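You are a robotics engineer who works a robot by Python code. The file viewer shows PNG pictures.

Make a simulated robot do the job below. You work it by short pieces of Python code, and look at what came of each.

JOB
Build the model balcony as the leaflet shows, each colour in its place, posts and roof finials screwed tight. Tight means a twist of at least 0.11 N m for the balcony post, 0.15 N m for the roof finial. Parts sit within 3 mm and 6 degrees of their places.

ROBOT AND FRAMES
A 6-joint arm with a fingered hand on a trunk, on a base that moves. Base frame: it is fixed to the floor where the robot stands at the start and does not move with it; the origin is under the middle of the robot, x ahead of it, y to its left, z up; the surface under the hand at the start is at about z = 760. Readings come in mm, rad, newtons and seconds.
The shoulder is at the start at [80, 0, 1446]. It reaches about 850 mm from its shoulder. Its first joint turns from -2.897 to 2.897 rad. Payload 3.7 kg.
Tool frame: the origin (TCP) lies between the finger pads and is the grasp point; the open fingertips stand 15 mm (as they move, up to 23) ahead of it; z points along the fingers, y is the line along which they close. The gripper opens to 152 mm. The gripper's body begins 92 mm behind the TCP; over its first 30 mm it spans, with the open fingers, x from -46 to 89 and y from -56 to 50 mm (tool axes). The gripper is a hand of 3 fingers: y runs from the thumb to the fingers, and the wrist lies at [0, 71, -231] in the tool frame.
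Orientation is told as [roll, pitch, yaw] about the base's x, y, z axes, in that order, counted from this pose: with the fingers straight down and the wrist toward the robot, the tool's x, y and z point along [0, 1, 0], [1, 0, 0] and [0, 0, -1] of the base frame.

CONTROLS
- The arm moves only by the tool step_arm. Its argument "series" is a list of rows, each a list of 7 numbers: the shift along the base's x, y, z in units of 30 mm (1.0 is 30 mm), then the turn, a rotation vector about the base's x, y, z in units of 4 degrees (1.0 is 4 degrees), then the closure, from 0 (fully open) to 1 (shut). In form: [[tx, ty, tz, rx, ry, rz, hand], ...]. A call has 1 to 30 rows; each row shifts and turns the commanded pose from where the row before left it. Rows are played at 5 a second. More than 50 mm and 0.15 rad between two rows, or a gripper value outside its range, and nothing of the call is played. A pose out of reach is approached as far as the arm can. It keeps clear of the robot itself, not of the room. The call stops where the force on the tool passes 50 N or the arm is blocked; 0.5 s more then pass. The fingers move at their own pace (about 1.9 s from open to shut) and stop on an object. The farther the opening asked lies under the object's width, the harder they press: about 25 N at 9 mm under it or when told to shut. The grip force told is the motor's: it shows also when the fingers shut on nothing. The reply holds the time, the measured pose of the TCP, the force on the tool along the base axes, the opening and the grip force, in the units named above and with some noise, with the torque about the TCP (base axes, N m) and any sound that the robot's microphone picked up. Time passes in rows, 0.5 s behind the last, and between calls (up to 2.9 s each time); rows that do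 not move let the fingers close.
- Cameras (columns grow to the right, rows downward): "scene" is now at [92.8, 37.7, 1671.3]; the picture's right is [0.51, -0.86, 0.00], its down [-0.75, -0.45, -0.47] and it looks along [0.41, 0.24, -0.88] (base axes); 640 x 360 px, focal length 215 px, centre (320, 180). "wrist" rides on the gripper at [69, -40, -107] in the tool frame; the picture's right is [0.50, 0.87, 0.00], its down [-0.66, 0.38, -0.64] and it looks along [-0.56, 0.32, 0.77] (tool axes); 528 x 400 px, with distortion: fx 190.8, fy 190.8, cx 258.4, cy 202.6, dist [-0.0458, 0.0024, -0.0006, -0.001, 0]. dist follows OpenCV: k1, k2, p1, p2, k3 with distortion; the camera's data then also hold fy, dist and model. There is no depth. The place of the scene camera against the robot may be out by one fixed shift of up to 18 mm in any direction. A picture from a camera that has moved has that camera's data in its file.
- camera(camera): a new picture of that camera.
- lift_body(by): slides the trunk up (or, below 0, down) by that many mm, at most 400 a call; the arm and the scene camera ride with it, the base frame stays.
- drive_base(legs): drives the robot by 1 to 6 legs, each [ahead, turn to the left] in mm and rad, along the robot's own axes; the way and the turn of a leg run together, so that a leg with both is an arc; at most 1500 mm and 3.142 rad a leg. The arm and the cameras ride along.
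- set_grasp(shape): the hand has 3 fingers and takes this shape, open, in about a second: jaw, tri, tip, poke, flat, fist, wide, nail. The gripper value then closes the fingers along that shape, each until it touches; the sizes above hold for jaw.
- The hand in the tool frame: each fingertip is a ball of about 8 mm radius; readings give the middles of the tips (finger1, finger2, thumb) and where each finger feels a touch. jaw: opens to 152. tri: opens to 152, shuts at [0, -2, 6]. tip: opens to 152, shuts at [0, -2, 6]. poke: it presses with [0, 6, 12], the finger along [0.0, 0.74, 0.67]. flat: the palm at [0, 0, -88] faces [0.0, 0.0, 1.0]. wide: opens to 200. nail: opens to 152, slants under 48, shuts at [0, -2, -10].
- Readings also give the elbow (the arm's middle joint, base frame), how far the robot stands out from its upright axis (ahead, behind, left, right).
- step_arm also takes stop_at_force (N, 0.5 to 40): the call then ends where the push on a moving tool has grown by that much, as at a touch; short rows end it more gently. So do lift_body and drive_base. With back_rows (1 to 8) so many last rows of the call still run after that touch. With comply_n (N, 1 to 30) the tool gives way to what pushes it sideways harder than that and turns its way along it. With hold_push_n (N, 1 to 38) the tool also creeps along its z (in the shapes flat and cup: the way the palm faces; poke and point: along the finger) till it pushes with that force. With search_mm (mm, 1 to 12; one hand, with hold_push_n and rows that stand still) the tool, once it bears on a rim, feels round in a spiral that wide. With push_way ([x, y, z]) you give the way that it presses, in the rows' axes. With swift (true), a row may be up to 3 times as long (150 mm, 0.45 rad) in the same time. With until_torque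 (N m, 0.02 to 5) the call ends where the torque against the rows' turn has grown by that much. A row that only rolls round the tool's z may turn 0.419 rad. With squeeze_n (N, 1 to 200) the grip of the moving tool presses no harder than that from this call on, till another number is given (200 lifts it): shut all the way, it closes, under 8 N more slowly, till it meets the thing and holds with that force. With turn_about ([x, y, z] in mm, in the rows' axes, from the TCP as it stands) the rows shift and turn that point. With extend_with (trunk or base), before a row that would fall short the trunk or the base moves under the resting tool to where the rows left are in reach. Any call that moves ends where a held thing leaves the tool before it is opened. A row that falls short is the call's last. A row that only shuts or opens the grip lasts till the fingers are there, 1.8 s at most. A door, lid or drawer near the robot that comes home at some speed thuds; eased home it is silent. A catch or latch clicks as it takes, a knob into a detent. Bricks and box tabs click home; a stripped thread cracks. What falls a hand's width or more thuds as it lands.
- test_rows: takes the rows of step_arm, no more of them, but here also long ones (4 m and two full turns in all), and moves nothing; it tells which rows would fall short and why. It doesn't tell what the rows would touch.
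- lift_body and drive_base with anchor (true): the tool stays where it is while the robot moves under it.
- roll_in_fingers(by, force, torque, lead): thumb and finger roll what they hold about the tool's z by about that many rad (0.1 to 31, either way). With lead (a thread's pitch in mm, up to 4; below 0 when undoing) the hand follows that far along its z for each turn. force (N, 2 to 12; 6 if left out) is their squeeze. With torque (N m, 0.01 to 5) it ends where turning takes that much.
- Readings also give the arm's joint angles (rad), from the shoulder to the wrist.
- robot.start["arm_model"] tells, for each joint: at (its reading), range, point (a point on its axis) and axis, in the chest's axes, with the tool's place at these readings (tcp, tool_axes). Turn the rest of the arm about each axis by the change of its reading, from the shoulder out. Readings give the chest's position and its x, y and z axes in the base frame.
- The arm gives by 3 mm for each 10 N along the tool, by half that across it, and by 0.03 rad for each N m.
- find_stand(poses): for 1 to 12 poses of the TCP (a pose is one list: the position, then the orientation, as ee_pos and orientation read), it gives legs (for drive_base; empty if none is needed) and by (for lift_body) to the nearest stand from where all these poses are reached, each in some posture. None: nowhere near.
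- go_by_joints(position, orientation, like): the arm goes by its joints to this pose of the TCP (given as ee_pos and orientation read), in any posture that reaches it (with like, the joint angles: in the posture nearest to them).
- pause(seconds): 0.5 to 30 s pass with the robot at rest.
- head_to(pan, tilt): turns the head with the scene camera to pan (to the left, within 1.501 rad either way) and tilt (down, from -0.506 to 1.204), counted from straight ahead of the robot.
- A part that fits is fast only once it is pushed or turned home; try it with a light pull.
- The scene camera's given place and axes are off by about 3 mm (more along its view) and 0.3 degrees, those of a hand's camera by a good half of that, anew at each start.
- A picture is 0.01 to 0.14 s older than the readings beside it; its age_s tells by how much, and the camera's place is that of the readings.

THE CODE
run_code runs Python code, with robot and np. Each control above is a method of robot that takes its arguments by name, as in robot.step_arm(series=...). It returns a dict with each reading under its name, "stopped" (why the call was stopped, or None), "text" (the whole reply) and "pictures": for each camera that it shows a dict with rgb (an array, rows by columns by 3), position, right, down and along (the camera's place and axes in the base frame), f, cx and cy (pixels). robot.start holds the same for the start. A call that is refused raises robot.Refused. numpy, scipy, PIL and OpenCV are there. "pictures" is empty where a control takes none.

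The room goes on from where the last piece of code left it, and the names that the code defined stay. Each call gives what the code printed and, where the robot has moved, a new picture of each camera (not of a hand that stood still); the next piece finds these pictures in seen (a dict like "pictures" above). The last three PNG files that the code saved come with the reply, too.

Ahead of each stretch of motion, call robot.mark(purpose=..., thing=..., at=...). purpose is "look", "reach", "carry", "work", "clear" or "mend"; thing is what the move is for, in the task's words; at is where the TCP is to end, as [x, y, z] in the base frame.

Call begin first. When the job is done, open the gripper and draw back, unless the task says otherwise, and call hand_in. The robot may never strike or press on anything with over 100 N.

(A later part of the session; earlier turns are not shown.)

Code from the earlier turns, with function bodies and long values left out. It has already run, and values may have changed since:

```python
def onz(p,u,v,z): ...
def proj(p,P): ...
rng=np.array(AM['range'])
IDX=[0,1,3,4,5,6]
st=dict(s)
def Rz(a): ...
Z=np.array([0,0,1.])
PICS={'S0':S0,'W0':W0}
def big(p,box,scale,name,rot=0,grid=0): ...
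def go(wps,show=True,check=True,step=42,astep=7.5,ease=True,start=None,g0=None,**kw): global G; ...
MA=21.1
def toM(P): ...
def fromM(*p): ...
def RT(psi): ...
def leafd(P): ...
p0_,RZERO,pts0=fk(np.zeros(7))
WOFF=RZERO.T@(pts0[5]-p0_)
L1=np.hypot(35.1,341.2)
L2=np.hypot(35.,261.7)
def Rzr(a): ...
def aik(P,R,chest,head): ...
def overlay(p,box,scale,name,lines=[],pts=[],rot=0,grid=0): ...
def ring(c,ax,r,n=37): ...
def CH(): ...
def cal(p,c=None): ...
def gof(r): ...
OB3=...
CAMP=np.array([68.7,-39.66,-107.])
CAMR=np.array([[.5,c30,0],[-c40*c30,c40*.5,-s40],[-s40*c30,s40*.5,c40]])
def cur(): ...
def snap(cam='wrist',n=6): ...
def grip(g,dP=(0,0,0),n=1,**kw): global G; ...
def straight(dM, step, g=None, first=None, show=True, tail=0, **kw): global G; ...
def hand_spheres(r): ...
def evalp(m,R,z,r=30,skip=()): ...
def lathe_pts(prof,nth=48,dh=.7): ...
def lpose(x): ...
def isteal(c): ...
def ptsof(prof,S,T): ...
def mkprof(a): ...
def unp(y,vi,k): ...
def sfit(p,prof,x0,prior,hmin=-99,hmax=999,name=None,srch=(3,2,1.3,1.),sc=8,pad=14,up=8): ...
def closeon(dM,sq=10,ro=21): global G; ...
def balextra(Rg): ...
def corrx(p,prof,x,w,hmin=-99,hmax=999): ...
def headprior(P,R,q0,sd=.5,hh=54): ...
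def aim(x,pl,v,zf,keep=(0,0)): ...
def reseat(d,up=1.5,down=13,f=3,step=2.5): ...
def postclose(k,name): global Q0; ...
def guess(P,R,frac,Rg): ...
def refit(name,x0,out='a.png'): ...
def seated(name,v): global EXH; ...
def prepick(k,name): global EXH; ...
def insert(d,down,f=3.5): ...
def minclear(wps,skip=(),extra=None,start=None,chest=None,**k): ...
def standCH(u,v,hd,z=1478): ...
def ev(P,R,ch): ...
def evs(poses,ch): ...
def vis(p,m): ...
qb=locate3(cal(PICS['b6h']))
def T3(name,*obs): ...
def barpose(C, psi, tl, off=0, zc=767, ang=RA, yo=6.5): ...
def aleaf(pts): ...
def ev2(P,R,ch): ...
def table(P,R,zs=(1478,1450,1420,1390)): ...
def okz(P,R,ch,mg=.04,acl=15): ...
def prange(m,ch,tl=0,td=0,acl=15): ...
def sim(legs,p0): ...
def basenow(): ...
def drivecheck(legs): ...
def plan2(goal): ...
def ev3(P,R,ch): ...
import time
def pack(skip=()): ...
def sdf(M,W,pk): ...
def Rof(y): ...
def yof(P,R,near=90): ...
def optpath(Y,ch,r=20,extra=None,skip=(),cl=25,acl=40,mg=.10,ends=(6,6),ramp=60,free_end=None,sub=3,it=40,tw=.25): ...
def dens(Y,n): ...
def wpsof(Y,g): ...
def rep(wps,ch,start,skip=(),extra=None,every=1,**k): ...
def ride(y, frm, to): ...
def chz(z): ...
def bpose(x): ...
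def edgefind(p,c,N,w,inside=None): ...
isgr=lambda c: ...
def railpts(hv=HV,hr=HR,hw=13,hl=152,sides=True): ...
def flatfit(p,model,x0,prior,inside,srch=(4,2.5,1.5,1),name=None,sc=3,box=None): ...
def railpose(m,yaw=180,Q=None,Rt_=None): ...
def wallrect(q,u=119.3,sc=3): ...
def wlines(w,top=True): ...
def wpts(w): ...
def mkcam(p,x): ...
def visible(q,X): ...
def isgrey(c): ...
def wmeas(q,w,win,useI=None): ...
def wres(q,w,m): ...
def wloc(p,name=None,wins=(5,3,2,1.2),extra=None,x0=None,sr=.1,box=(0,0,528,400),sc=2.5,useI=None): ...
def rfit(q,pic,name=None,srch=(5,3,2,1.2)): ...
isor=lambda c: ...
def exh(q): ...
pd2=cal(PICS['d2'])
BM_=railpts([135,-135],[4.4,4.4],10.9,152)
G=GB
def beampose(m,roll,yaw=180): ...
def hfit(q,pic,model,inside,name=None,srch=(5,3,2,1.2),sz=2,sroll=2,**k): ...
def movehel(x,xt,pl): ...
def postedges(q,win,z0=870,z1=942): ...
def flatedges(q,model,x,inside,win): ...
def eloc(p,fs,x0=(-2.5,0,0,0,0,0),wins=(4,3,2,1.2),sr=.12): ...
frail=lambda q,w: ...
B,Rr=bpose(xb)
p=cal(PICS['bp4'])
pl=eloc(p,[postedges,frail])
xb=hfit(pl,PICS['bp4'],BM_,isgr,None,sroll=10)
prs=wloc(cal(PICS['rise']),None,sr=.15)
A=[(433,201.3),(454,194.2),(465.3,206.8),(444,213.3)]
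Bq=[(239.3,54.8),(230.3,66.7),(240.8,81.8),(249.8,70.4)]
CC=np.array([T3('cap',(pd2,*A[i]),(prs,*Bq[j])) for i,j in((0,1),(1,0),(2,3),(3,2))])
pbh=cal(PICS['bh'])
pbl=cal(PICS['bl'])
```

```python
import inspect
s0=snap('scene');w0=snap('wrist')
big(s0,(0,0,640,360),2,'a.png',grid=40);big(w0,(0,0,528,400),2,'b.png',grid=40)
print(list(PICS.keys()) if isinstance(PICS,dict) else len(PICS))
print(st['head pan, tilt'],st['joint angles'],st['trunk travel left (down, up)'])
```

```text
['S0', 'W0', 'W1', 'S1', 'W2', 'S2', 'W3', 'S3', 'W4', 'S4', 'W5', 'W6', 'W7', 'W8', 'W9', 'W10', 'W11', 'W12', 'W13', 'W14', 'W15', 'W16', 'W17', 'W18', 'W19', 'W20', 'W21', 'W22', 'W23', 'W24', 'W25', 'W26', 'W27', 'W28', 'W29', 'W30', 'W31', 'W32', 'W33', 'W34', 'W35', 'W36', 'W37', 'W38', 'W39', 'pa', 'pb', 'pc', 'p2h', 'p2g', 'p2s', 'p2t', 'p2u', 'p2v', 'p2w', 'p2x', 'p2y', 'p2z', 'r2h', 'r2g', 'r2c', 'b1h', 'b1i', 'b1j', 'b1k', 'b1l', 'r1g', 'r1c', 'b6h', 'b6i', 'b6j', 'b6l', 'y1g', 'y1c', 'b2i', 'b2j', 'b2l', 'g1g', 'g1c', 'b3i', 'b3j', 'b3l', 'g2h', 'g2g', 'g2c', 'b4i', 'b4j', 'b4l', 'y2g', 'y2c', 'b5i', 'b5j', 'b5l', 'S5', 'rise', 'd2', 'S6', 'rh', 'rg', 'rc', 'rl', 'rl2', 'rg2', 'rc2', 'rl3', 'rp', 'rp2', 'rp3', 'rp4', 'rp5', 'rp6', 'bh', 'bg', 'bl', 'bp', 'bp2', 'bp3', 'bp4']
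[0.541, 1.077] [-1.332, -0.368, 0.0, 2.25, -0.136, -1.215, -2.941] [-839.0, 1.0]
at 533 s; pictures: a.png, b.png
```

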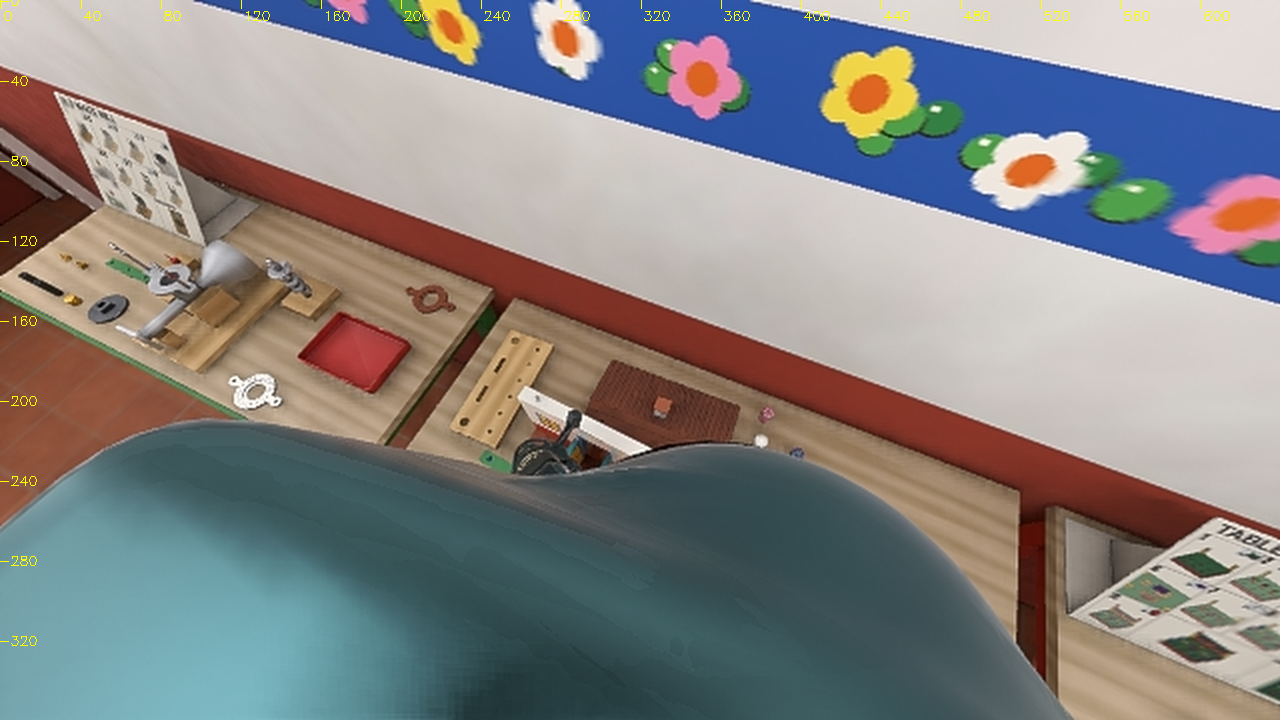

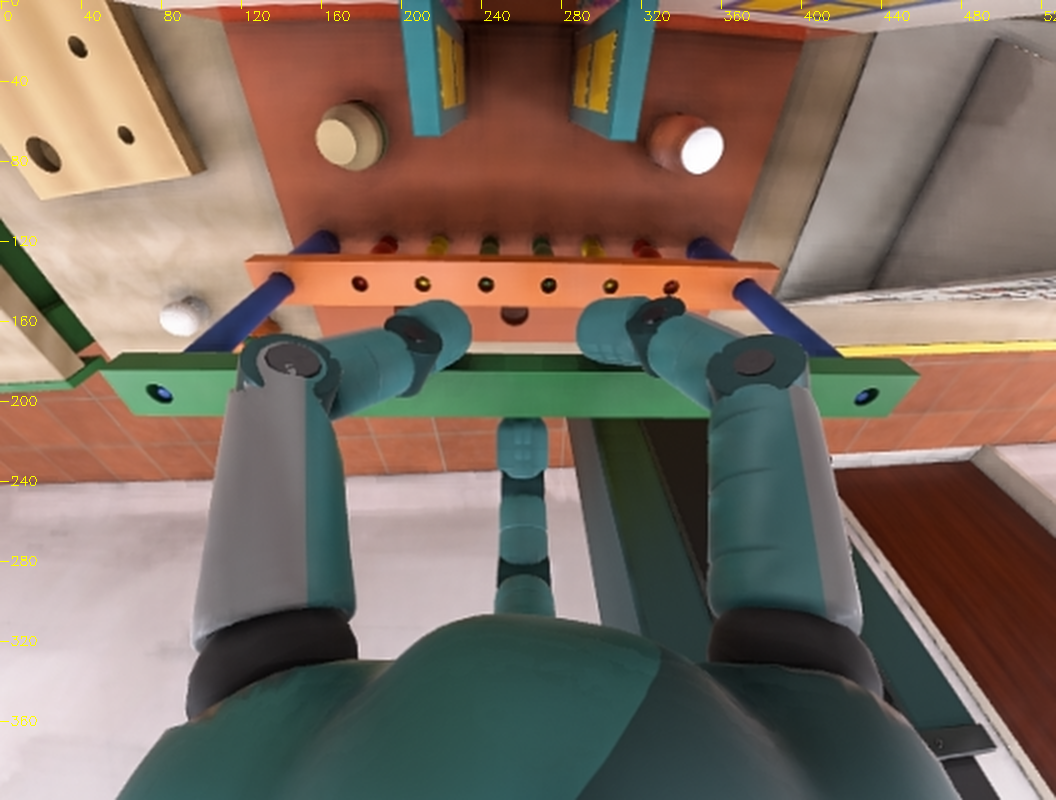

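```python
for n,f in((pd2,'a.png'),(prs,'b.png'),(pbl,'c.png')):
    big(n,(0,0,n['rgb'].shape[1],n['rgb'].shape[0]),2.2,f,grid=40);print(toM(n['position']))
print(toM(pbh['position']))
```

```text
[ 178.3 -360.6 1159.3]
[  12.1   -5.6 1158.9]
[ 175.4 -437.   894.9]
[ 177.  -435.4  928.2]
at 533 s; pictures: a.png, b.png, c.png
```

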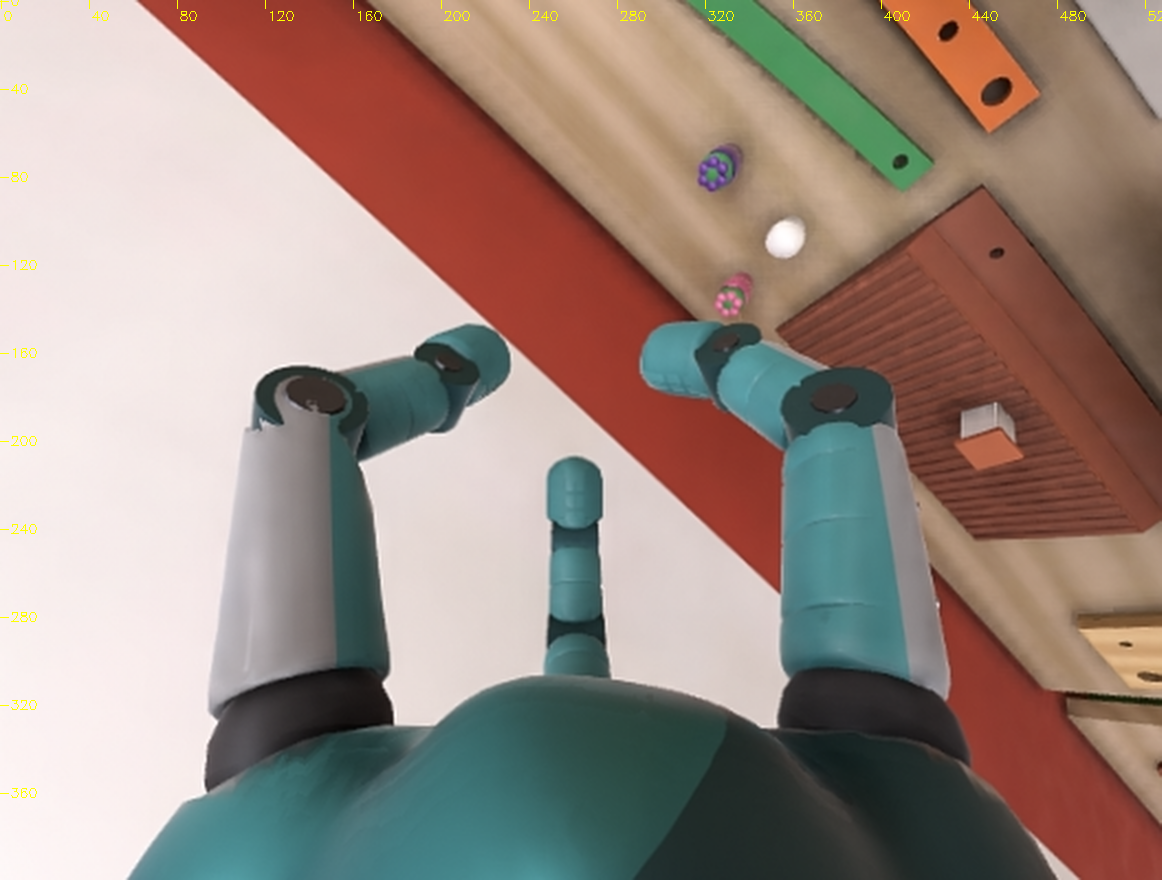

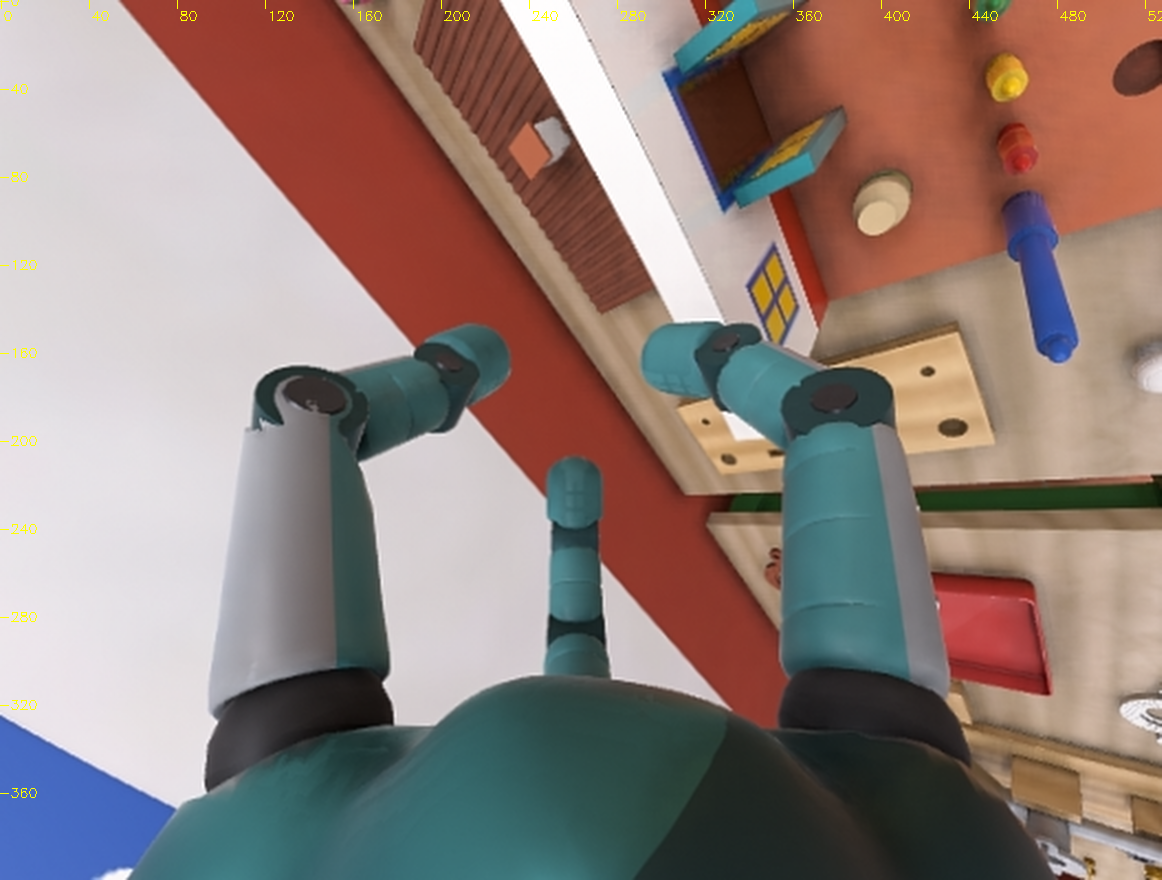

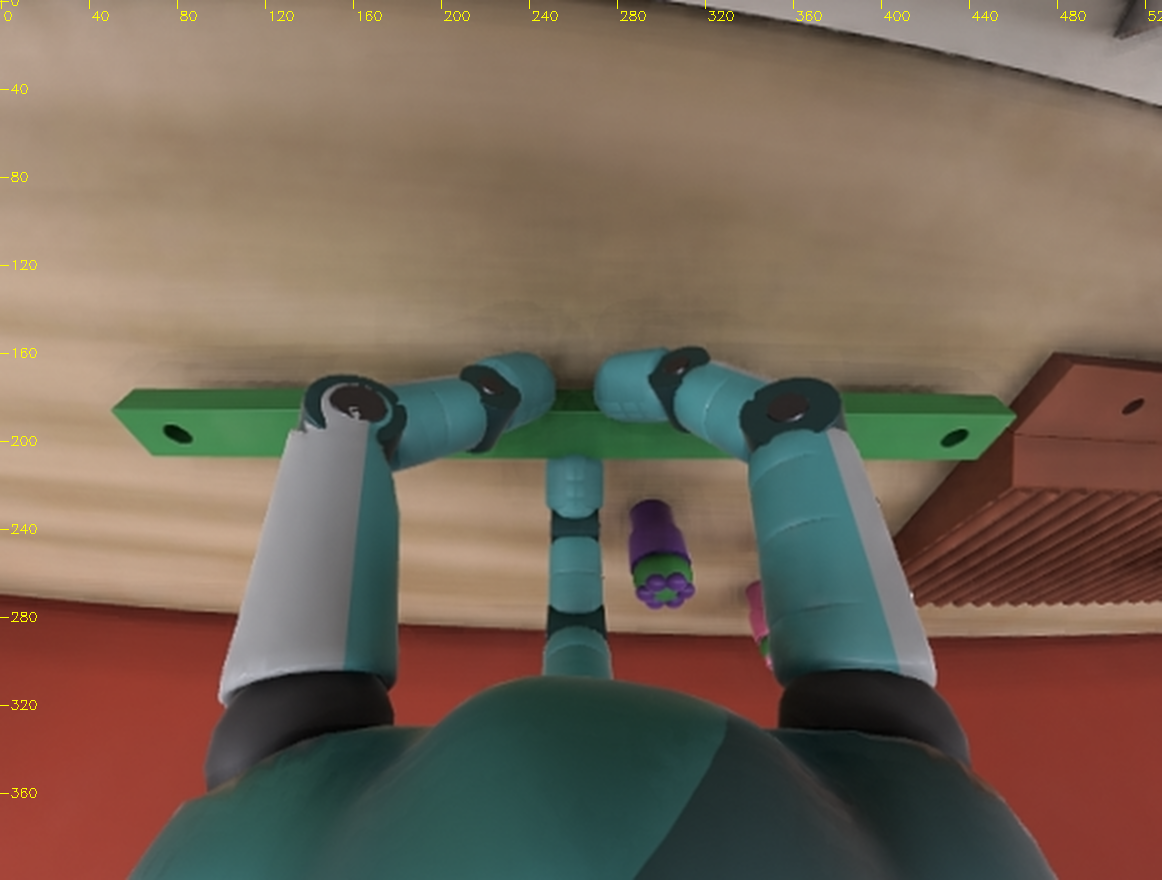

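```python
print(rng)
for ps in (-24.5,5.5,35.5,65.5):
    print('pick psi',ps)
    for z in (806,850,900,1000,1050):
        print('  z',z,[evalp((286,-71,z),RT(ps),zc) for zc in (1400,1420,1440,1460,1479)])
for ps in (150,180,210,240):
    print('place',ps,[evalp((62,0,z),RT(ps),1479) for z in (1005,1020,1035,1050)])
    c,h=CH();print('   ',np.round(aik(fromM(62,0,1035),RT(ps),c,h)[0],2).tolist())
for m in ((286,-71),(240,-20),(200,20),(150,20),(100,10)):
    print(m,prange((*m,1050),chz(1479)))
```

```text
[[-2.9  2.9]
 [-1.2  2.2]
 [ 0.   0. ]
 [ 0.   2.6]
 [-2.9  2.9]
 [-2.   1. ]
 [-3.   3. ]]
pick psi -24.5
  z 806 ['0.06/e256/a34', '0.16/e265/a34', '0.17/e280/a34', '   OUT   ', '   OUT   ']
  z 850 ['-0.11/e247/a34', '-0.04/e250/a34', '0.05/e255/a34', '0.14/e263/a34', '0.23/e276/a34']
  z 900 ['-0.27/e247/a34', '-0.21/e246/a34', '-0.14/e246/a34', '-0.07/e248/a34', '-0.00/e252/a34']
  z 1000 ['-0.53/e268/a34', '-0.49/e262/a34', '-0.44/e257/a34', '-0.39/e252/a34', '-0.33/e249/a34']
  z 1050 ['-0.63/e286/a34', '-0.59/e279/a34', '-0.55/e271/a34', '-0.51/e265/a34', '-0.47/e260/a34']
pick psi 5.5
  z 806 ['-0.02/e271/a25', '0.11/e284/a25', '   OUT   ', '   OUT   ', '   OUT   ']
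  z 850 ['-0.23/e259/a25', '-0.14/e263/a25', '-0.04/e270/a25', '0.08/e281/a25', '-0.08/e306/a25']
  z 900 ['-0.42/e257/a25', '-0.35/e256/a25', '-0.27/e258/a25', '-0.18/e261/a25', '-0.10/e265/a25']
  z 1000 ['-0.74/e274/a25', '-0.68/e269/a25', '-0.62/e265/a25', '-0.55/e261/a25', '-0.49/e258/a25']
  z 1050 ['-0.87/e291/a25', '-0.82/e284/a25', '-0.76/e277/a25', '-0.71/e272/a25', '-0.65/e267/a25']
pick psi 35.5
  z 806 ['-0.02/e265/a35', '0.11/e278/a35', '   OUT   ', '   OUT   ', '   OUT   ']
  z 850 ['-0.23/e253/a35', '-0.15/e257/a35', '-0.05/e264/a35', '0.08/e275/a35', '-0.13/e302/a35']
  z 900 ['-0.43/e251/a35', '-0.35/e251/a35', '-0.28/e252/a35', '-0.19/e255/a35', '-0.10/e260/a35']
  z 1000 ['-0.75/e268/a35', '-0.69/e263/a35', '-0.63/e258/a35', '-0.56/e255/a35', '-0.50/e252/a35']
  z 1050 ['-0.89/e283/a35', '-0.84/e277/a35', '-0.78/e271/a35', '-0.72/e265/a35', '-0.66/e261/a35']
pick psi 65.5
  z 806 ['0.05/e241/a62', '0.15/e249/a62', '0.13/e264/a62', '   OUT   ', '   OUT   ']
  z 850 ['-0.13/e232/a62', '-0.05/e235/a62', '0.03/e239/a62', '0.13/e247/a62', '0.19/e259/a62']
  z 900 ['-0.29/e232/a62', '-0.23/e231/a62', '-0.16/e231/a62', '-0.09/e233/a62', '-0.02/e237/a62']
  z 1000 ['-0.56/e250/a62', '-0.51/e245/a62', '-0.46/e240/a62', '-0.41/e236/a62', '-0.36/e234/a62']
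  z 1050 ['-0.66/e266/a62', '-0.62/e260/a62', '-0.58/e253/a62', '-0.54/e247/a62', '-0.49/e243/a62']
place 150 ['-0.10/e84/a136', '-0.14/e85/a134', '-0.18/e87/a133', '-0.22/e89/a132']
    [-1.35, -0.01, 0.0, 2.22, -0.87, -2.19, -1.87]
place 180 ['0.22/e75/a150', '0.17/e77/a147', '0.12/e79/a143', '0.07/e81/a140']
    [-1.34, -0.11, 0.0, 2.33, -0.71, -1.89, -2.2]
place 210 ['0.24/e64/a167', '0.20/e66/a165', '0.15/e68/a160', '0.11/e72/a154']
    [-1.25, -0.2, 0.0, 2.41, -0.41, -1.62, -2.63]
place 240 ['-0.10/e50/a176', '-0.10/e53/a174', '-0.10/e57/a169', '-0.10/e62/a162']
    [-1.06, -0.24, 0.0, 2.44, 0.03, -1.5, 3.1]
(286, -71) 130..190,220..270
(240, -20) 140..200,230..280
(200, 20) 150..210,240..290
(150, 20) 160..210,240..290
(100, 10) 170..220,250..290
at 533 s; pictures: none, as the robot has not moved
```

```python
print(L1,L2,rng.round(3).tolist(),np.round(RZERO,3).tolist(),WOFF)
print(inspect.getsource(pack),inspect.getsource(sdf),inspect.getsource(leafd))
def roofsph(psi,yaw=185.5,hz=47):
    S=[]
    for a in np.linspace(-86,77,7):
        for b in np.linspace(-162,162,13): S.append([a,b,6-hz,6])
    for b in np.linspace(-160,160,5):S.append([32,b,16-hz,7])
    S=np.array(S,float);S[:,:3]=S[:,:3]@(RT(psi).T@Rz(MA+yaw)).T;return S
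res={}
for psp in (35.5,):
    ex=roofsph(psp)
    Y=[[286,-71,860,psp,0,0],[292,-60,930,psp,18,5],[290,-30,1020,psp+5,28,10],[260,10,1100,psp+35,28,14],[210,30,1110,psp+80,18,14],[150,25,1080,psp+125,6,6],[100,10,1055,psp+160,0,0],[62,0,1045,psp+174.5,0,0]]
    Y=dens(Y,11)
    Y=optpath(Y,chz(1479),r=23,extra=ex,skip=('roof','chim'),cl=25,acl=35,mg=.09,ends=(20,12),it=30,tw=.6)
    res[psp]=Y;print(np.round(Y).astype(int))
    rep(wpsof(Y[1:],gof(23)),chz(1479),(fromM(Y[0,:3]),Rof(Y[0])),skip=('roof','chim'),extra=ex,every=2,g0=gof(23))
```

```text
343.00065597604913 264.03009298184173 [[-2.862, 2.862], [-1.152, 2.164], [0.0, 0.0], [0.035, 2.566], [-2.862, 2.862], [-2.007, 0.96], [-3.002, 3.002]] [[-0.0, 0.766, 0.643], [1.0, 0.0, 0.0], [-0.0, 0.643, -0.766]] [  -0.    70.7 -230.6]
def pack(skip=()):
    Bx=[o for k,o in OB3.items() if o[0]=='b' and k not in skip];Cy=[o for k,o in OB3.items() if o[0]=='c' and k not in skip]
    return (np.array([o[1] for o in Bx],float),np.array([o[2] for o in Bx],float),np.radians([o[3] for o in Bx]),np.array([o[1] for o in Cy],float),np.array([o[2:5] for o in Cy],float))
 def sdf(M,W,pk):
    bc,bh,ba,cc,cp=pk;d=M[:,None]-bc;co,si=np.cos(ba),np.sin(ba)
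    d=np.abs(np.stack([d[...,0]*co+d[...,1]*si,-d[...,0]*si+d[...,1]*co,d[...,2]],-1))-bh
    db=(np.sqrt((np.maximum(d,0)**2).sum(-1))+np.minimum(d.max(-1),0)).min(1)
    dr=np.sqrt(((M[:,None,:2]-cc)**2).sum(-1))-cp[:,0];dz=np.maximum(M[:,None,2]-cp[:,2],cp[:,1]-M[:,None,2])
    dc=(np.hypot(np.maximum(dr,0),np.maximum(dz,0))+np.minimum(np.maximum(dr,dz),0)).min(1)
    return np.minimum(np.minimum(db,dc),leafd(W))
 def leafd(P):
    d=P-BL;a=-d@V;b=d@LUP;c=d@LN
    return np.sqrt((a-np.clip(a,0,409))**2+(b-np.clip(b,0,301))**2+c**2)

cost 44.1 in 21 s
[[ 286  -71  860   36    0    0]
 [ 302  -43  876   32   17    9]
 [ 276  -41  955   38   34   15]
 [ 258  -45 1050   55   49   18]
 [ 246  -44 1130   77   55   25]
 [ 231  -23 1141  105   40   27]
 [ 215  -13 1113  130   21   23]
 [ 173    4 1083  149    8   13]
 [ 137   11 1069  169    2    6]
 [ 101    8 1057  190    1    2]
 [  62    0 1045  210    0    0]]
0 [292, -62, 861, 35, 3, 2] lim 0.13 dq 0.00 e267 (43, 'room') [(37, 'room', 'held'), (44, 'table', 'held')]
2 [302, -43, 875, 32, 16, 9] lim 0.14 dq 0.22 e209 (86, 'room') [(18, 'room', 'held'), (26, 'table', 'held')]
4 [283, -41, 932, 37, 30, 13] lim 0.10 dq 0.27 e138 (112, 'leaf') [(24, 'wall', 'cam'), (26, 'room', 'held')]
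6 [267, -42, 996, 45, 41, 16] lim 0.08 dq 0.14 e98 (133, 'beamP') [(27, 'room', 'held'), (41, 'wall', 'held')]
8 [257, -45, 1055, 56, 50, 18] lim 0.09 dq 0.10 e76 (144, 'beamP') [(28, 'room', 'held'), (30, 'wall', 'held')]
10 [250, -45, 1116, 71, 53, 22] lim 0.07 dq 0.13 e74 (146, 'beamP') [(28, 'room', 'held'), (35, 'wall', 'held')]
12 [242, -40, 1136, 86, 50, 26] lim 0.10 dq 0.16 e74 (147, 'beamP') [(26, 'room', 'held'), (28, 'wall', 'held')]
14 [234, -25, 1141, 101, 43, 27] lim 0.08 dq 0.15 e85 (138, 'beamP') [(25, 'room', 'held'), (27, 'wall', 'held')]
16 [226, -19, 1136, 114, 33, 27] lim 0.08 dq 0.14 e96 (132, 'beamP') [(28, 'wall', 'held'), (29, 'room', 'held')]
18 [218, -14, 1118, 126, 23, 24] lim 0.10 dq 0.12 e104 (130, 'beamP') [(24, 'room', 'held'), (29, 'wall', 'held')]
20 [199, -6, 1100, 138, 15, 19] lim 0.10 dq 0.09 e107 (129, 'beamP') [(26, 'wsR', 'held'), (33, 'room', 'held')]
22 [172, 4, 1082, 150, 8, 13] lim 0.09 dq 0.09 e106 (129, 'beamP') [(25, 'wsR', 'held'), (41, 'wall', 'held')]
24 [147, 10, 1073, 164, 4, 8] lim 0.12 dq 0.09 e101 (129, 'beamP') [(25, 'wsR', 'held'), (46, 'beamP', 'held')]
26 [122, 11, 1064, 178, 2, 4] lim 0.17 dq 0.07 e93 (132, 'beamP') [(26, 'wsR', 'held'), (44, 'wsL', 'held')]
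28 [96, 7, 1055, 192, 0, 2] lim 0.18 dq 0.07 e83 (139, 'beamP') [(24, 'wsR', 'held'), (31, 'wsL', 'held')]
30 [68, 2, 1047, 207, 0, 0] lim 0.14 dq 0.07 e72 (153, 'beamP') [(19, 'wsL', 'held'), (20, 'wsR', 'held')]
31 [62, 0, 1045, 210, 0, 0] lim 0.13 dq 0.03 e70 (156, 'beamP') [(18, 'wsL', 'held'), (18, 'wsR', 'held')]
at 533 s; pictures: none, as the robot has not moved
```

```python
for psp in (35.5,):
    ex=roofsph(psp)
    Y=[[286,-71,860,psp,0,0],[290,30,915,psp,3,2],[280,130,985,psp+3,6,5],[240,210,1050,psp+25,7,7],[180,260,1070,psp+65,5,7],[130,270,1060,psp+115,1,3],[80,190,1050,psp+160,0,0],[62,0,1045,psp+174.5,0,0]]
    Y=dens(Y,13)
    Y=optpath(Y,chz(1479),r=23,extra=ex,skip=('roof','chim'),cl=28,acl=35,mg=.09,ends=(20,12),it=40,tw=1.0)
    res[psp]=Y;print(np.round(Y).astype(int))
    rep(wpsof(Y[1:],gof(23)),chz(1479),(fromM(Y[0,:3]),Rof(Y[0])),skip=('roof','chim'),extra=ex,every=2,g0=gof(23))
```

```text
cost 1561.0 in 34 s
[[ 286  -71  860   36    0    0]
 [ 292   26  909   35    2    2]
 [ 284  118  967   38    5    4]
 [ 258  182 1015   50    5    5]
 [ 226  226 1048   68    6    6]
 [ 198  251 1059   89    5    6]
 [ 174  268 1064  110    4    5]
 [ 151  268 1062  131    3    4]
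 [ 128  267 1060  152    1    3]
 [ 106  231 1056  172    1    1]
 [  83  195 1052  193    0    0]
 [  72  102 1050  202    0    0]
 [  62    0 1045  210    0    0]]
0 [288, -50, 870, 35, 1, 0] lim 0.10 dq 0.00 e283 (34, 'room') [(34, 'room', 'neck'), (45, 'wall', 'held')]
2 [292, 24, 908, 35, 2, 2] lim 0.09 dq 0.06 e284 (32, 'room') [(29, 'room', 'held'), (52, 'wall', 'held')]
4 [288, 96, 952, 37, 4, 3] lim 0.02 dq 0.06 e283 (38, 'room') [(21, 'room', 'held'), (54, 'wall', 'held')]
5 [281, 130, 975, 40, 5, 4] lim -0.00 dq 0.06 e278 (48, 'room') [(18, 'room', 'held'), (49, 'wall', 'held')]
6 [267, 163, 1001, 46, 5, 4] lim -0.02 dq 0.07 e267 (66, 'room') [(13, 'room', 'held'), (40, 'wall', 'held')]
7 [253, 190, 1021, 53, 5, 5] lim -0.03 dq 0.06 e254 (85, 'room') [(9, 'room', 'held'), (36, 'wall', 'held')]
8 [239, 210, 1037, 60, 6, 5] lim -0.03 dq 0.08 e242 (105, 'room') [(6, 'room', 'held'), (39, 'wall', 'held')]
9 [226, 225, 1048, 68, 6, 6] lim -0.03 dq 0.09 e230 (125, 'room') [(5, 'room', 'held'), (45, 'wall', 'held')]
10 [215, 236, 1053, 75, 5, 6] lim -0.04 dq 0.10 e219 (143, 'room') [(5, 'room', 'held'), (49, 'wall', 'held')]
11 [206, 245, 1057, 83, 5, 6] lim -0.03 dq 0.10 e209 (160, 'room') [(7, 'room', 'held'), (52, 'wall', 'held')]
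12 [196, 253, 1059, 90, 5, 6] lim -0.01 dq 0.11 e199 (176, 'room') [(12, 'room', 'held'), (55, 'wall', 'held')]
13 [188, 260, 1062, 98, 5, 6] lim 0.00 dq 0.11 e189 (192, 'room') [(19, 'room', 'held'), (59, 'wall', 'held')]
14 [180, 266, 1064, 105, 4, 6] lim 0.01 dq 0.12 e180 (207, 'room') [(29, 'room', 'held'), (63, 'wall', 'held')]
15 [171, 269, 1064, 112, 4, 5] lim 0.01 dq 0.13 e171 (222, 'room') [(42, 'room', 'held'), (63, 'wall', 'held')]
16 [163, 270, 1063, 120, 3, 5] lim 0.02 dq 0.14 e162 (237, 'room') [(58, 'room', 'held'), (60, 'wall', 'held')]
17 [155, 269, 1063, 127, 3, 5] lim 0.03 dq 0.14 e153 (251, 'room') [(48, 'beamP', 'held'), (56, 'postL', 'held')]
18 [147, 268, 1062, 135, 2, 4] lim 0.05 dq 0.13 e146 (264, 'room') [(44, 'beamP', 'held'), (48, 'postL', 'held')]
20 [130, 268, 1060, 150, 1, 3] lim 0.12 dq 0.12 e133 (246, 'beamP') [(46, 'beamP', 'held'), (48, 'wsL', 'held')]
22 [115, 247, 1057, 165, 1, 2] lim 0.17 dq 0.15 e121 (212, 'beamP') [(29, 'wsL', 'held'), (47, 'beamP', 'held')]
24 [98, 220, 1054, 180, 0, 1] lim 0.23 dq 0.12 e111 (183, 'beamP') [(25, 'wsL', 'held'), (47, 'beamP', 'held')]
26 [81, 189, 1052, 194, 0, 0] lim 0.28 dq 0.12 e104 (161, 'beamP') [(25, 'wsL', 'held'), (46, 'beamP', 'held')]
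28 [72, 102, 1050, 202, 0, 0] lim 0.27 dq 0.19 e95 (134, 'beamP') [(21, 'wsL', 'held'), (45, 'beamP', 'held')]
30 [64, 19, 1046, 209, 0, 0] lim 0.18 dq 0.13 e77 (145, 'beamP') [(18, 'wsR', 'held'), (19, 'wsL', 'held')]
31 [62, 0, 1045, 210, 0, 0] lim 0.13 dq 0.06 e70 (156, 'beamP') [(18, 'wsL', 'held'), (18, 'wsR', 'held')]
at 533 s; pictures: none, as the robot has not moved
```

```python
def aikm(P,R,c,h):
    # margins, smooth past the reach limit: (joint margin, reach slack mm, pts)
    H=Rzr(h);sh=c+H@[79.9,0,0.1];W=P+R@WOFF-sh;d=np.linalg.norm(W);dm=L1+L2-3
    P2=P if d<dm else P-W*(1-dm/d)
    q,m,pts=aik(P2,R,c,h);return np.minimum(q-rng[:,0],rng[:,1]-q)[IDX],L1+L2-d,pts
def optpath2(Y,chs,r=20,extra=None,skip=(),cl=25,acl=40,mg=.10,slack=10,ends=(6,6),ramp=60,sub=3,it=40,tw=.25):
    Y=np.array(Y,float);pk=pack(skip);S,_=hand_spheres(r);S=S[[i for i in range(len(S)) if i<42 or i%2==0 or i>=len(S)-8]]
    if extra is not None:S=np.vstack([S,extra])
    c,h=chs;H=Rzr(h);n=len(Y);wt=np.array([1,1,1,5.,5,5])/45;t=np.linspace(0,1,10)[:,None]
    def seg(a,b):
        out=[]
        for s in np.arange(sub)/sub+.5/sub:
            y=a+(b-a)*s;P=fromM(y[:3]);R=Rof(y);ms,sl,pts=aikm(P,R,c,h)
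            W=P+S[:,:3]@R.T;d=sdf(toM(W),W,pk)-S[:,3]
            need=min(cl,ends[0]+(cl-ends[0])*np.linalg.norm(y[:3]-Y[0,:3])/ramp,ends[1]+(cl-ends[1])*np.linalg.norm(y[:3]-Y[-1,:3])/ramp)
            out+=[np.sqrt((np.maximum(need-d,0)**2).sum()+1e-9)*.4,max(mg-ms.min(),0)*80,max(slack-sl,0)*.8]
            A=np.vstack([pts[0]+(pts[1]-pts[0])*t[5:],pts[1]+(pts[2]-pts[1])*t]);da=sdf(toM(A),A,pk)-np.r_[[58]*5,[43]*10]
            out+=[np.sqrt((np.maximum(acl-da,0)**2).sum()+1e-9)*.3,max(20-(H.T@(pts[1]-c))[0],0)*.5]
        return np.r_[out,(b-a)*wt*.6]
    def full(x): return np.vstack([Y[0],x.reshape(-1,6),Y[-1]])
    def sm(Z_): return np.r_[(np.diff(Z_,2,0)*wt*.8).ravel(),(Z_[1:-1,4:]*tw/10).ravel()]
    def f(x):
        Z_=full(x);return np.r_[np.concatenate([seg(Z_[i],Z_[i+1]) for i in range(n-1)]),sm(Z_)]
    def jac(x):
        Z_=full(x);base=[seg(Z_[i],Z_[i+1]) for i in range(n-1)];L=len(base[0]);s0=sm(Z_);J=np.zeros((L*(n-1)+len(s0),len(x)))
        for i in range(1,n-1):
            for k in range(6):
                e=.3 if k<3 else .1;Z2=Z_.copy();Z2[i,k]+=e;j=(i-1)*6+k
                for s in(i-1,i):J[s*L:(s+1)*L,j]=(seg(Z2[s],Z2[s+1])-base[s])/e
                J[L*(n-1):,j]=(sm(Z2)-s0)/e
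        return J
    t0=time.time();x=Y[1:-1].ravel();sc=np.tile([20,20,20,5,5,5],n-2);lam=.3;r0=f(x)
    for k in range(it):
        J=jac(x)*sc;ok=False
        for _ in range(7):
            dx=-np.linalg.solve(J.T@J+lam*np.eye(len(x)),J.T@r0)*sc;r1=f(x+dx)
            if r1@r1<r0@r0:x=x+dx;gain=r0@r0-r1@r1;r0=r1;lam=max(lam/3,.02);ok=True;break
            lam*=4
        if not ok or time.time()-t0>50:break
    print('cost %.1f in %.0f s, %d it'%(r0@r0/2,time.time()-t0,k));return full(x)
Y=optpath2(res[35.5],chz(1479),r=23,extra=ex,skip=('roof','chim'),cl=28,acl=35,mg=.08,slack=9,ends=(20,12),it=60,tw=1.0)
res[35.5]=Y;print(np.round(Y).astype(int))
rep(wpsof(Y[1:],gof(23)),chz(1479),(fromM(Y[0,:3]),Rof(Y[0])),skip=('roof','chim'),extra=ex,every=2,g0=gof(23))
```

```text
cost 17.8 in 21 s, 14 it
[[ 286  -71  860   36    0    0]
 [ 277   31  894   37    3    2]
 [ 265  120  935   40    6    6]
 [ 245  197  979   46    9   10]
 [ 211  242 1000   60    9   13]
 [ 179  259 1003   82    6   12]
 [ 164  262 1017  105    4    8]
 [ 152  264 1036  126    1    3]
 [ 139  248 1051  146    0    0]
 [ 121  207 1061  164    0   -1]
 [ 101  146 1061  180    0    0]
 [  81   76 1057  195    0    0]
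 [  62    0 1045  210    0    0]]
0 [284, -49, 866, 36, 1, 0] lim 0.13 dq 0.00 e278 (38, 'room') [(39, 'room', 'neck'), (40, 'wall', 'held')]
2 [278, 27, 893, 37, 3, 2] lim 0.10 dq 0.07 e267 (51, 'room') [(35, 'wall', 'held'), (38, 'room', 'held')]
4 [269, 101, 925, 39, 5, 5] lim 0.10 dq 0.06 e261 (66, 'room') [(33, 'room', 'held'), (33, 'wall', 'held')]
6 [254, 174, 965, 44, 8, 9] lim 0.10 dq 0.06 e248 (89, 'room') [(27, 'room', 'held'), (34, 'wall', 'held')]
8 [223, 231, 995, 55, 9, 12] lim 0.10 dq 0.07 e224 (131, 'room') [(28, 'room', 'held'), (30, 'wall', 'held')]
10 [193, 252, 1001, 70, 8, 13] lim 0.08 dq 0.09 e201 (169, 'room') [(27, 'wall', 'held'), (30, 'room', 'held')]
12 [177, 259, 1004, 85, 6, 12] lim 0.08 dq 0.11 e186 (196, 'room') [(28, 'wall', 'held'), (33, 'room', 'held')]
14 [167, 261, 1012, 99, 4, 9] lim 0.08 dq 0.12 e175 (214, 'room') [(29, 'wall', 'held'), (39, 'room', 'held')]
16 [159, 263, 1023, 113, 2, 6] lim 0.09 dq 0.12 e166 (231, 'room') [(30, 'wall', 'held'), (52, 'beamP', 'held')]
18 [152, 264, 1036, 127, 1, 3] lim 0.11 dq 0.13 e157 (246, 'room') [(29, 'beamP', 'held'), (35, 'wall', 'held')]
20 [142, 254, 1048, 141, 0, 1] lim 0.09 dq 0.16 e144 (255, 'beamP') [(36, 'wsL', 'held'), (41, 'beamP', 'held')]
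22 [130, 230, 1058, 156, 0, 0] lim 0.08 dq 0.18 e132 (217, 'beamP') [(30, 'wsL', 'held'), (53, 'beamP', 'held')]
24 [113, 186, 1061, 170, 0, -1] lim 0.11 dq 0.18 e119 (177, 'beamP') [(33, 'wsL', 'held'), (57, 'beamP', 'held')]
26 [95, 126, 1061, 185, 0, 0] lim 0.14 dq 0.17 e106 (145, 'beamP') [(33, 'wsL', 'held'), (56, 'beamP', 'held')]
28 [76, 55, 1054, 199, 0, 0] lim 0.23 dq 0.14 e90 (131, 'beamP') [(26, 'wsL', 'held'), (26, 'wsR', 'held')]
30 [62, 0, 1045, 210, 0, 0] lim 0.13 dq 0.07 e70 (156, 'beamP') [(18, 'wsL', 'held'), (18, 'wsR', 'held')]
at 533 s; pictures: none, as the robot has not moved
```

```python
OB3['chim']=('b',(286.1,-70.7,795),(16,16,25),5.5);OB3['wsL']=('c',(131,125),4,950,982);OB3['wsR']=('c',(131,-125),4,950,982)
OB3['roof']=('b',(290,-67,770),(88,168,11),5.5)
print(np.round(yof(*cur(),near=240),1))
Y=[[9,2,992,240,0,0],[60,-10,1010,215,0,0],[140,-30,1010,190,0,0],[230,-55,980,150,0,0],[280,-68,915,95,0,0],[286,-71,862,35.5,0,0]]
Ya=optpath2(dens(Y,10),chz(1479),r=36,cl=28,acl=30,mg=.08,slack=6,ends=(14,20),it=40,tw=1.0)
print(np.round(Ya).astype(int))
rep(wpsof(Ya,gof(36)),chz(1479),cur(),every=2,g0=G)
```

```text
[  9.1   1.9 962.9 241.4  -0.3  -1. ]
cost 12.0 in 15 s, 19 it
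[[   9    2  992  240    0    0]
 [  66  -11  999  218    0    0]
 [ 121  -24 1003  197    0    0]
 [ 172  -35 1001  175    0    0]
 [ 213  -45  986  153    0    0]
 [ 244  -54  958  130    0    0]
 [ 267  -59  926  107    0    0]
 [ 282  -64  895   84    0    0]
 [ 288  -67  874   60    0    0]
 [ 286  -71  862   36    0    0]]
0 [9, 2, 989, 240, 0, 0] lim 0.08 dq 0.00 e59 (173, 'wedge9') [(21, 'beamP', 'f1_2'), (85, 'wall', 'f0_2')]
2 [41, -5, 998, 226, 0, 0] lim 0.21 dq 0.09 e55 (174, 'wedge9') [(25, 'beamP', 'f1_2'), (54, 'wall', 'f2_2')]
4 [84, -15, 1001, 211, 0, 0] lim 0.24 dq 0.06 e54 (173, 'wedge9') [(28, 'wall', 'f2_2'), (47, 'beamP', 'f1_2')]
6 [122, -24, 1003, 196, 0, 0] lim 0.30 dq 0.06 e64 (158, 'beamP') [(31, 'wall', 'f0_2'), (52, 'wsR', 'f0_2')]
8 [158, -32, 1002, 181, 0, 0] lim 0.38 dq 0.07 e79 (142, 'beamP') [(30, 'wall', 'f1_2'), (46, 'wsR', 'f0_2')]
10 [189, -40, 998, 166, 0, 0] lim 0.37 dq 0.08 e98 (132, 'beamP') [(30, 'wall', 'f0_2'), (48, 'wsR', 'f0_2')]
12 [215, -46, 985, 151, 0, 0] lim 0.31 dq 0.10 e117 (126, 'leaf') [(35, 'wall', 'f0_2'), (55, 'wsR', 'f0_1')]
14 [236, -52, 967, 136, 0, 0] lim 0.25 dq 0.11 e136 (119, 'leaf') [(38, 'wall', 'f0_2'), (62, 'wsR', 'f0_1')]
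16 [253, -56, 946, 121, 0, 0] lim 0.19 dq 0.12 e157 (115, 'leaf') [(43, 'wall', 'f0_1'), (75, 'wsR', 'f0_1')]
18 [267, -60, 925, 106, 0, 0] lim 0.14 dq 0.13 e180 (116, 'leaf') [(51, 'wall', 'f0_1'), (77, 'wsR', 'cam')]
20 [278, -62, 904, 91, 0, 0] lim 0.11 dq 0.13 e205 (99, 'room') [(67, 'wall', 'f0_1'), (67, 'wsR', 'cam')]
22 [285, -65, 887, 76, 0, 0] lim 0.09 dq 0.13 e229 (74, 'room') [(54, 'chim', 'f2_2'), (56, 'wall', 'cam')]
24 [288, -67, 875, 61, 0, 0] lim 0.10 dq 0.13 e253 (55, 'room') [(41, 'chim', 'f2_2'), (50, 'wall', 'cam')]
26 [287, -69, 866, 46, 0, 0] lim 0.12 dq 0.12 e271 (42, 'room') [(33, 'chim', 'f2_2'), (43, 'room', 'neck')]
28 [286, -71, 862, 35, 0, 0] lim 0.13 dq 0.05 e281 (35, 'room') [(31, 'chim', 'f1_2'), (36, 'room', 'neck')]
at 533 s; pictures: none, as the robot has not moved
```

```python
def vcam(y):
    P=fromM(y[:3]);R=Rof(y);p=dict(w0);B=R@CAMR.T;p['position']=P+R@CAMP;p['right'],p['down'],p['along']=B.T;return p
print(np.round(vcam(yof(*cur(),near=240))['along']-w0['along'],4))
for y in Ya[1:6]:
    p=vcam(y);print(np.round(y).astype(int).tolist(),np.round(proj(p,[fromM(131,s,z) for s in(125,-125) for z in(958,982)])).astype(int).tolist())
y=np.array([62,0,1035,210,0,0.]);p=vcam(y);print('place',np.round(proj(p,[fromM(131,s,996) for s in(125,-125)])).astype(int).tolist())
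p=vcam(Ya[-1]);print('pick',np.round(proj(p,[fromM(227.7,-196.4,767),fromM(203.7,52.4,767),fromM(286,-71,820)])).astype(int).tolist())
```

```text
[-0.  0. -0.]
[66, -11, 999, 218, 0, 0] [[83, 153], [62, 167], [403, 1], [433, -7]]
[121, -24, 1003, 197, 0, 0] [[163, 232], [155, 248], [361, 54], [379, 56]]
[172, -35, 1001, 175, 0, 0] [[238, 265], [236, 281], [368, 78], [386, 83]]
[213, -45, 986, 153, 0, 0] [[311, 278], [315, 295], [404, 59], [432, 62]]
[244, -54, 958, 130, 0, 0] [[400, 280], [412, 300], [464, -25], [528, -44]]
place [[98, 168], [405, -51]]
pick [[133, 139], [367, -29], [258, 162]]
at 533 s; pictures: none, as the robot has not moved
```

```python
robot.mark(purpose='reach',thing='roof',at=fromM(286,-71,806).tolist())
Y1=np.vstack([Ya[:3],[150,-30,1003,185,0,0]]);Y1[0,2]=995;Y1[1,2]=1002
r=go(wpsof(Y1,[G,gof(33),gof(36),gof(36)]))
ps1=snap();big(ps1,(0,0,528,400),2.2,'a.png',grid=40)
```

```text
t 535.3 M [ 151.3  -30.  1002.4] F [-0.   0.5  0.3] T [-0.01, -0.01, 0.01] w 56.2 gf 0.0 stop: None
    fingertips: [[31.0, 18.3, 6.0], [-30.9, 17.8, 5.6], [-0.6, -36.0, 6.1]]
at 535 s; pictures: scene, wrist, a.png
```

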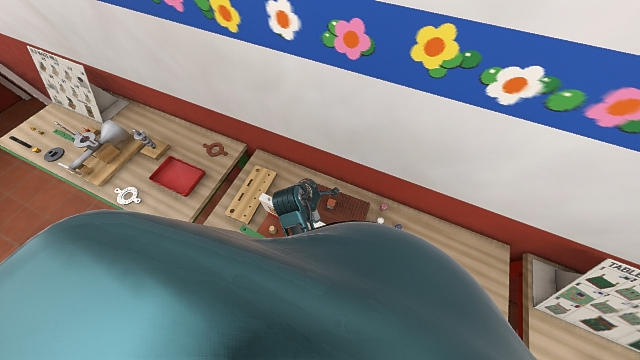

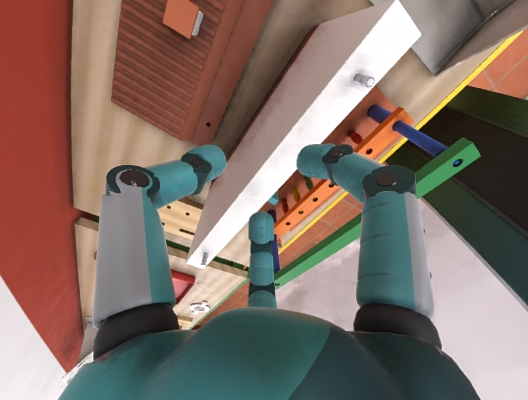

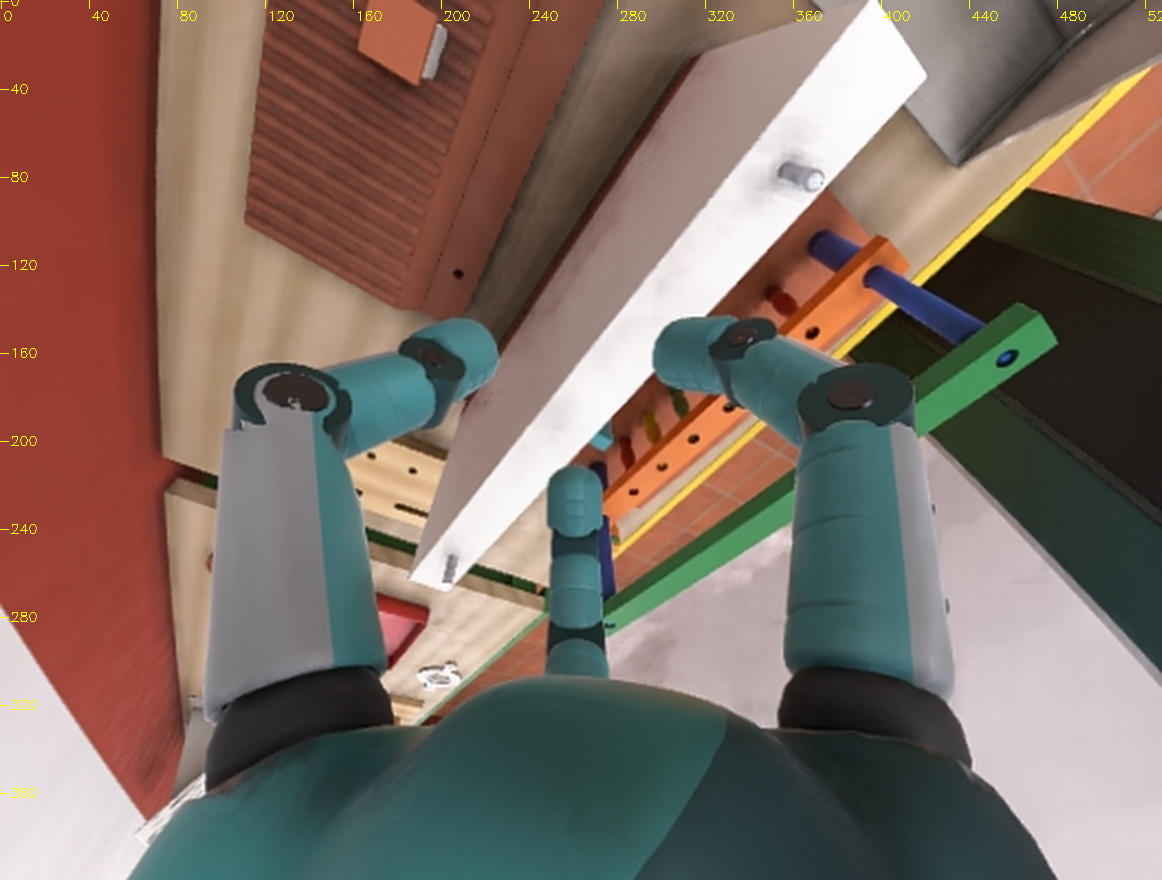

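```python
PICS['ps1']=ps1
def linepts(segs,step=5):
    X=[];D=[]
    for a,b in segs:
        a=np.array(a,float);b=np.array(b,float);n=max(2,int(np.linalg.norm(b-a)/step));t=(np.arange(n)+.5)/n
        X+=list(a+np.outer(t,b-a));D+=[(b-a)/np.linalg.norm(b-a)]*n
    return np.array(X),np.array(D)
def rect(u0,u1,v0,v1,z): return [fromM(u,v,z) for u,v in((u0,v0),(u1,v0),(u1,v1),(u0,v1),(u0,v0))]
def poly(P,n=12): return np.vstack([np.linspace(P[i],P[i+1],n) for i in range(len(P)-1)])
q=mkcam(ps1,np.array([-2,-1,0,0,0,0.]))
L=[poly(rect(118.9,145.9,-159.6,159.6,958.1),30)]+[ring(fromM(132.4,s,z),Z,3) for s in(125,-125) for z in(958.1,982)]+[ring(fromM(0,-134.8,957.4),Z,4.5),poly(rect(-11,11,-152,-100,957.4))]
overlay(q,(330,0,490,190),6,'a.png',L,grid=10);overlay(q,(175,215,245,280),12,'b.png',L,grid=10)
big(ps1,(345,60,385,100),20,'c.png',grid=5)
```

```text
at 535 s; pictures: a.png, b.png, c.png
```

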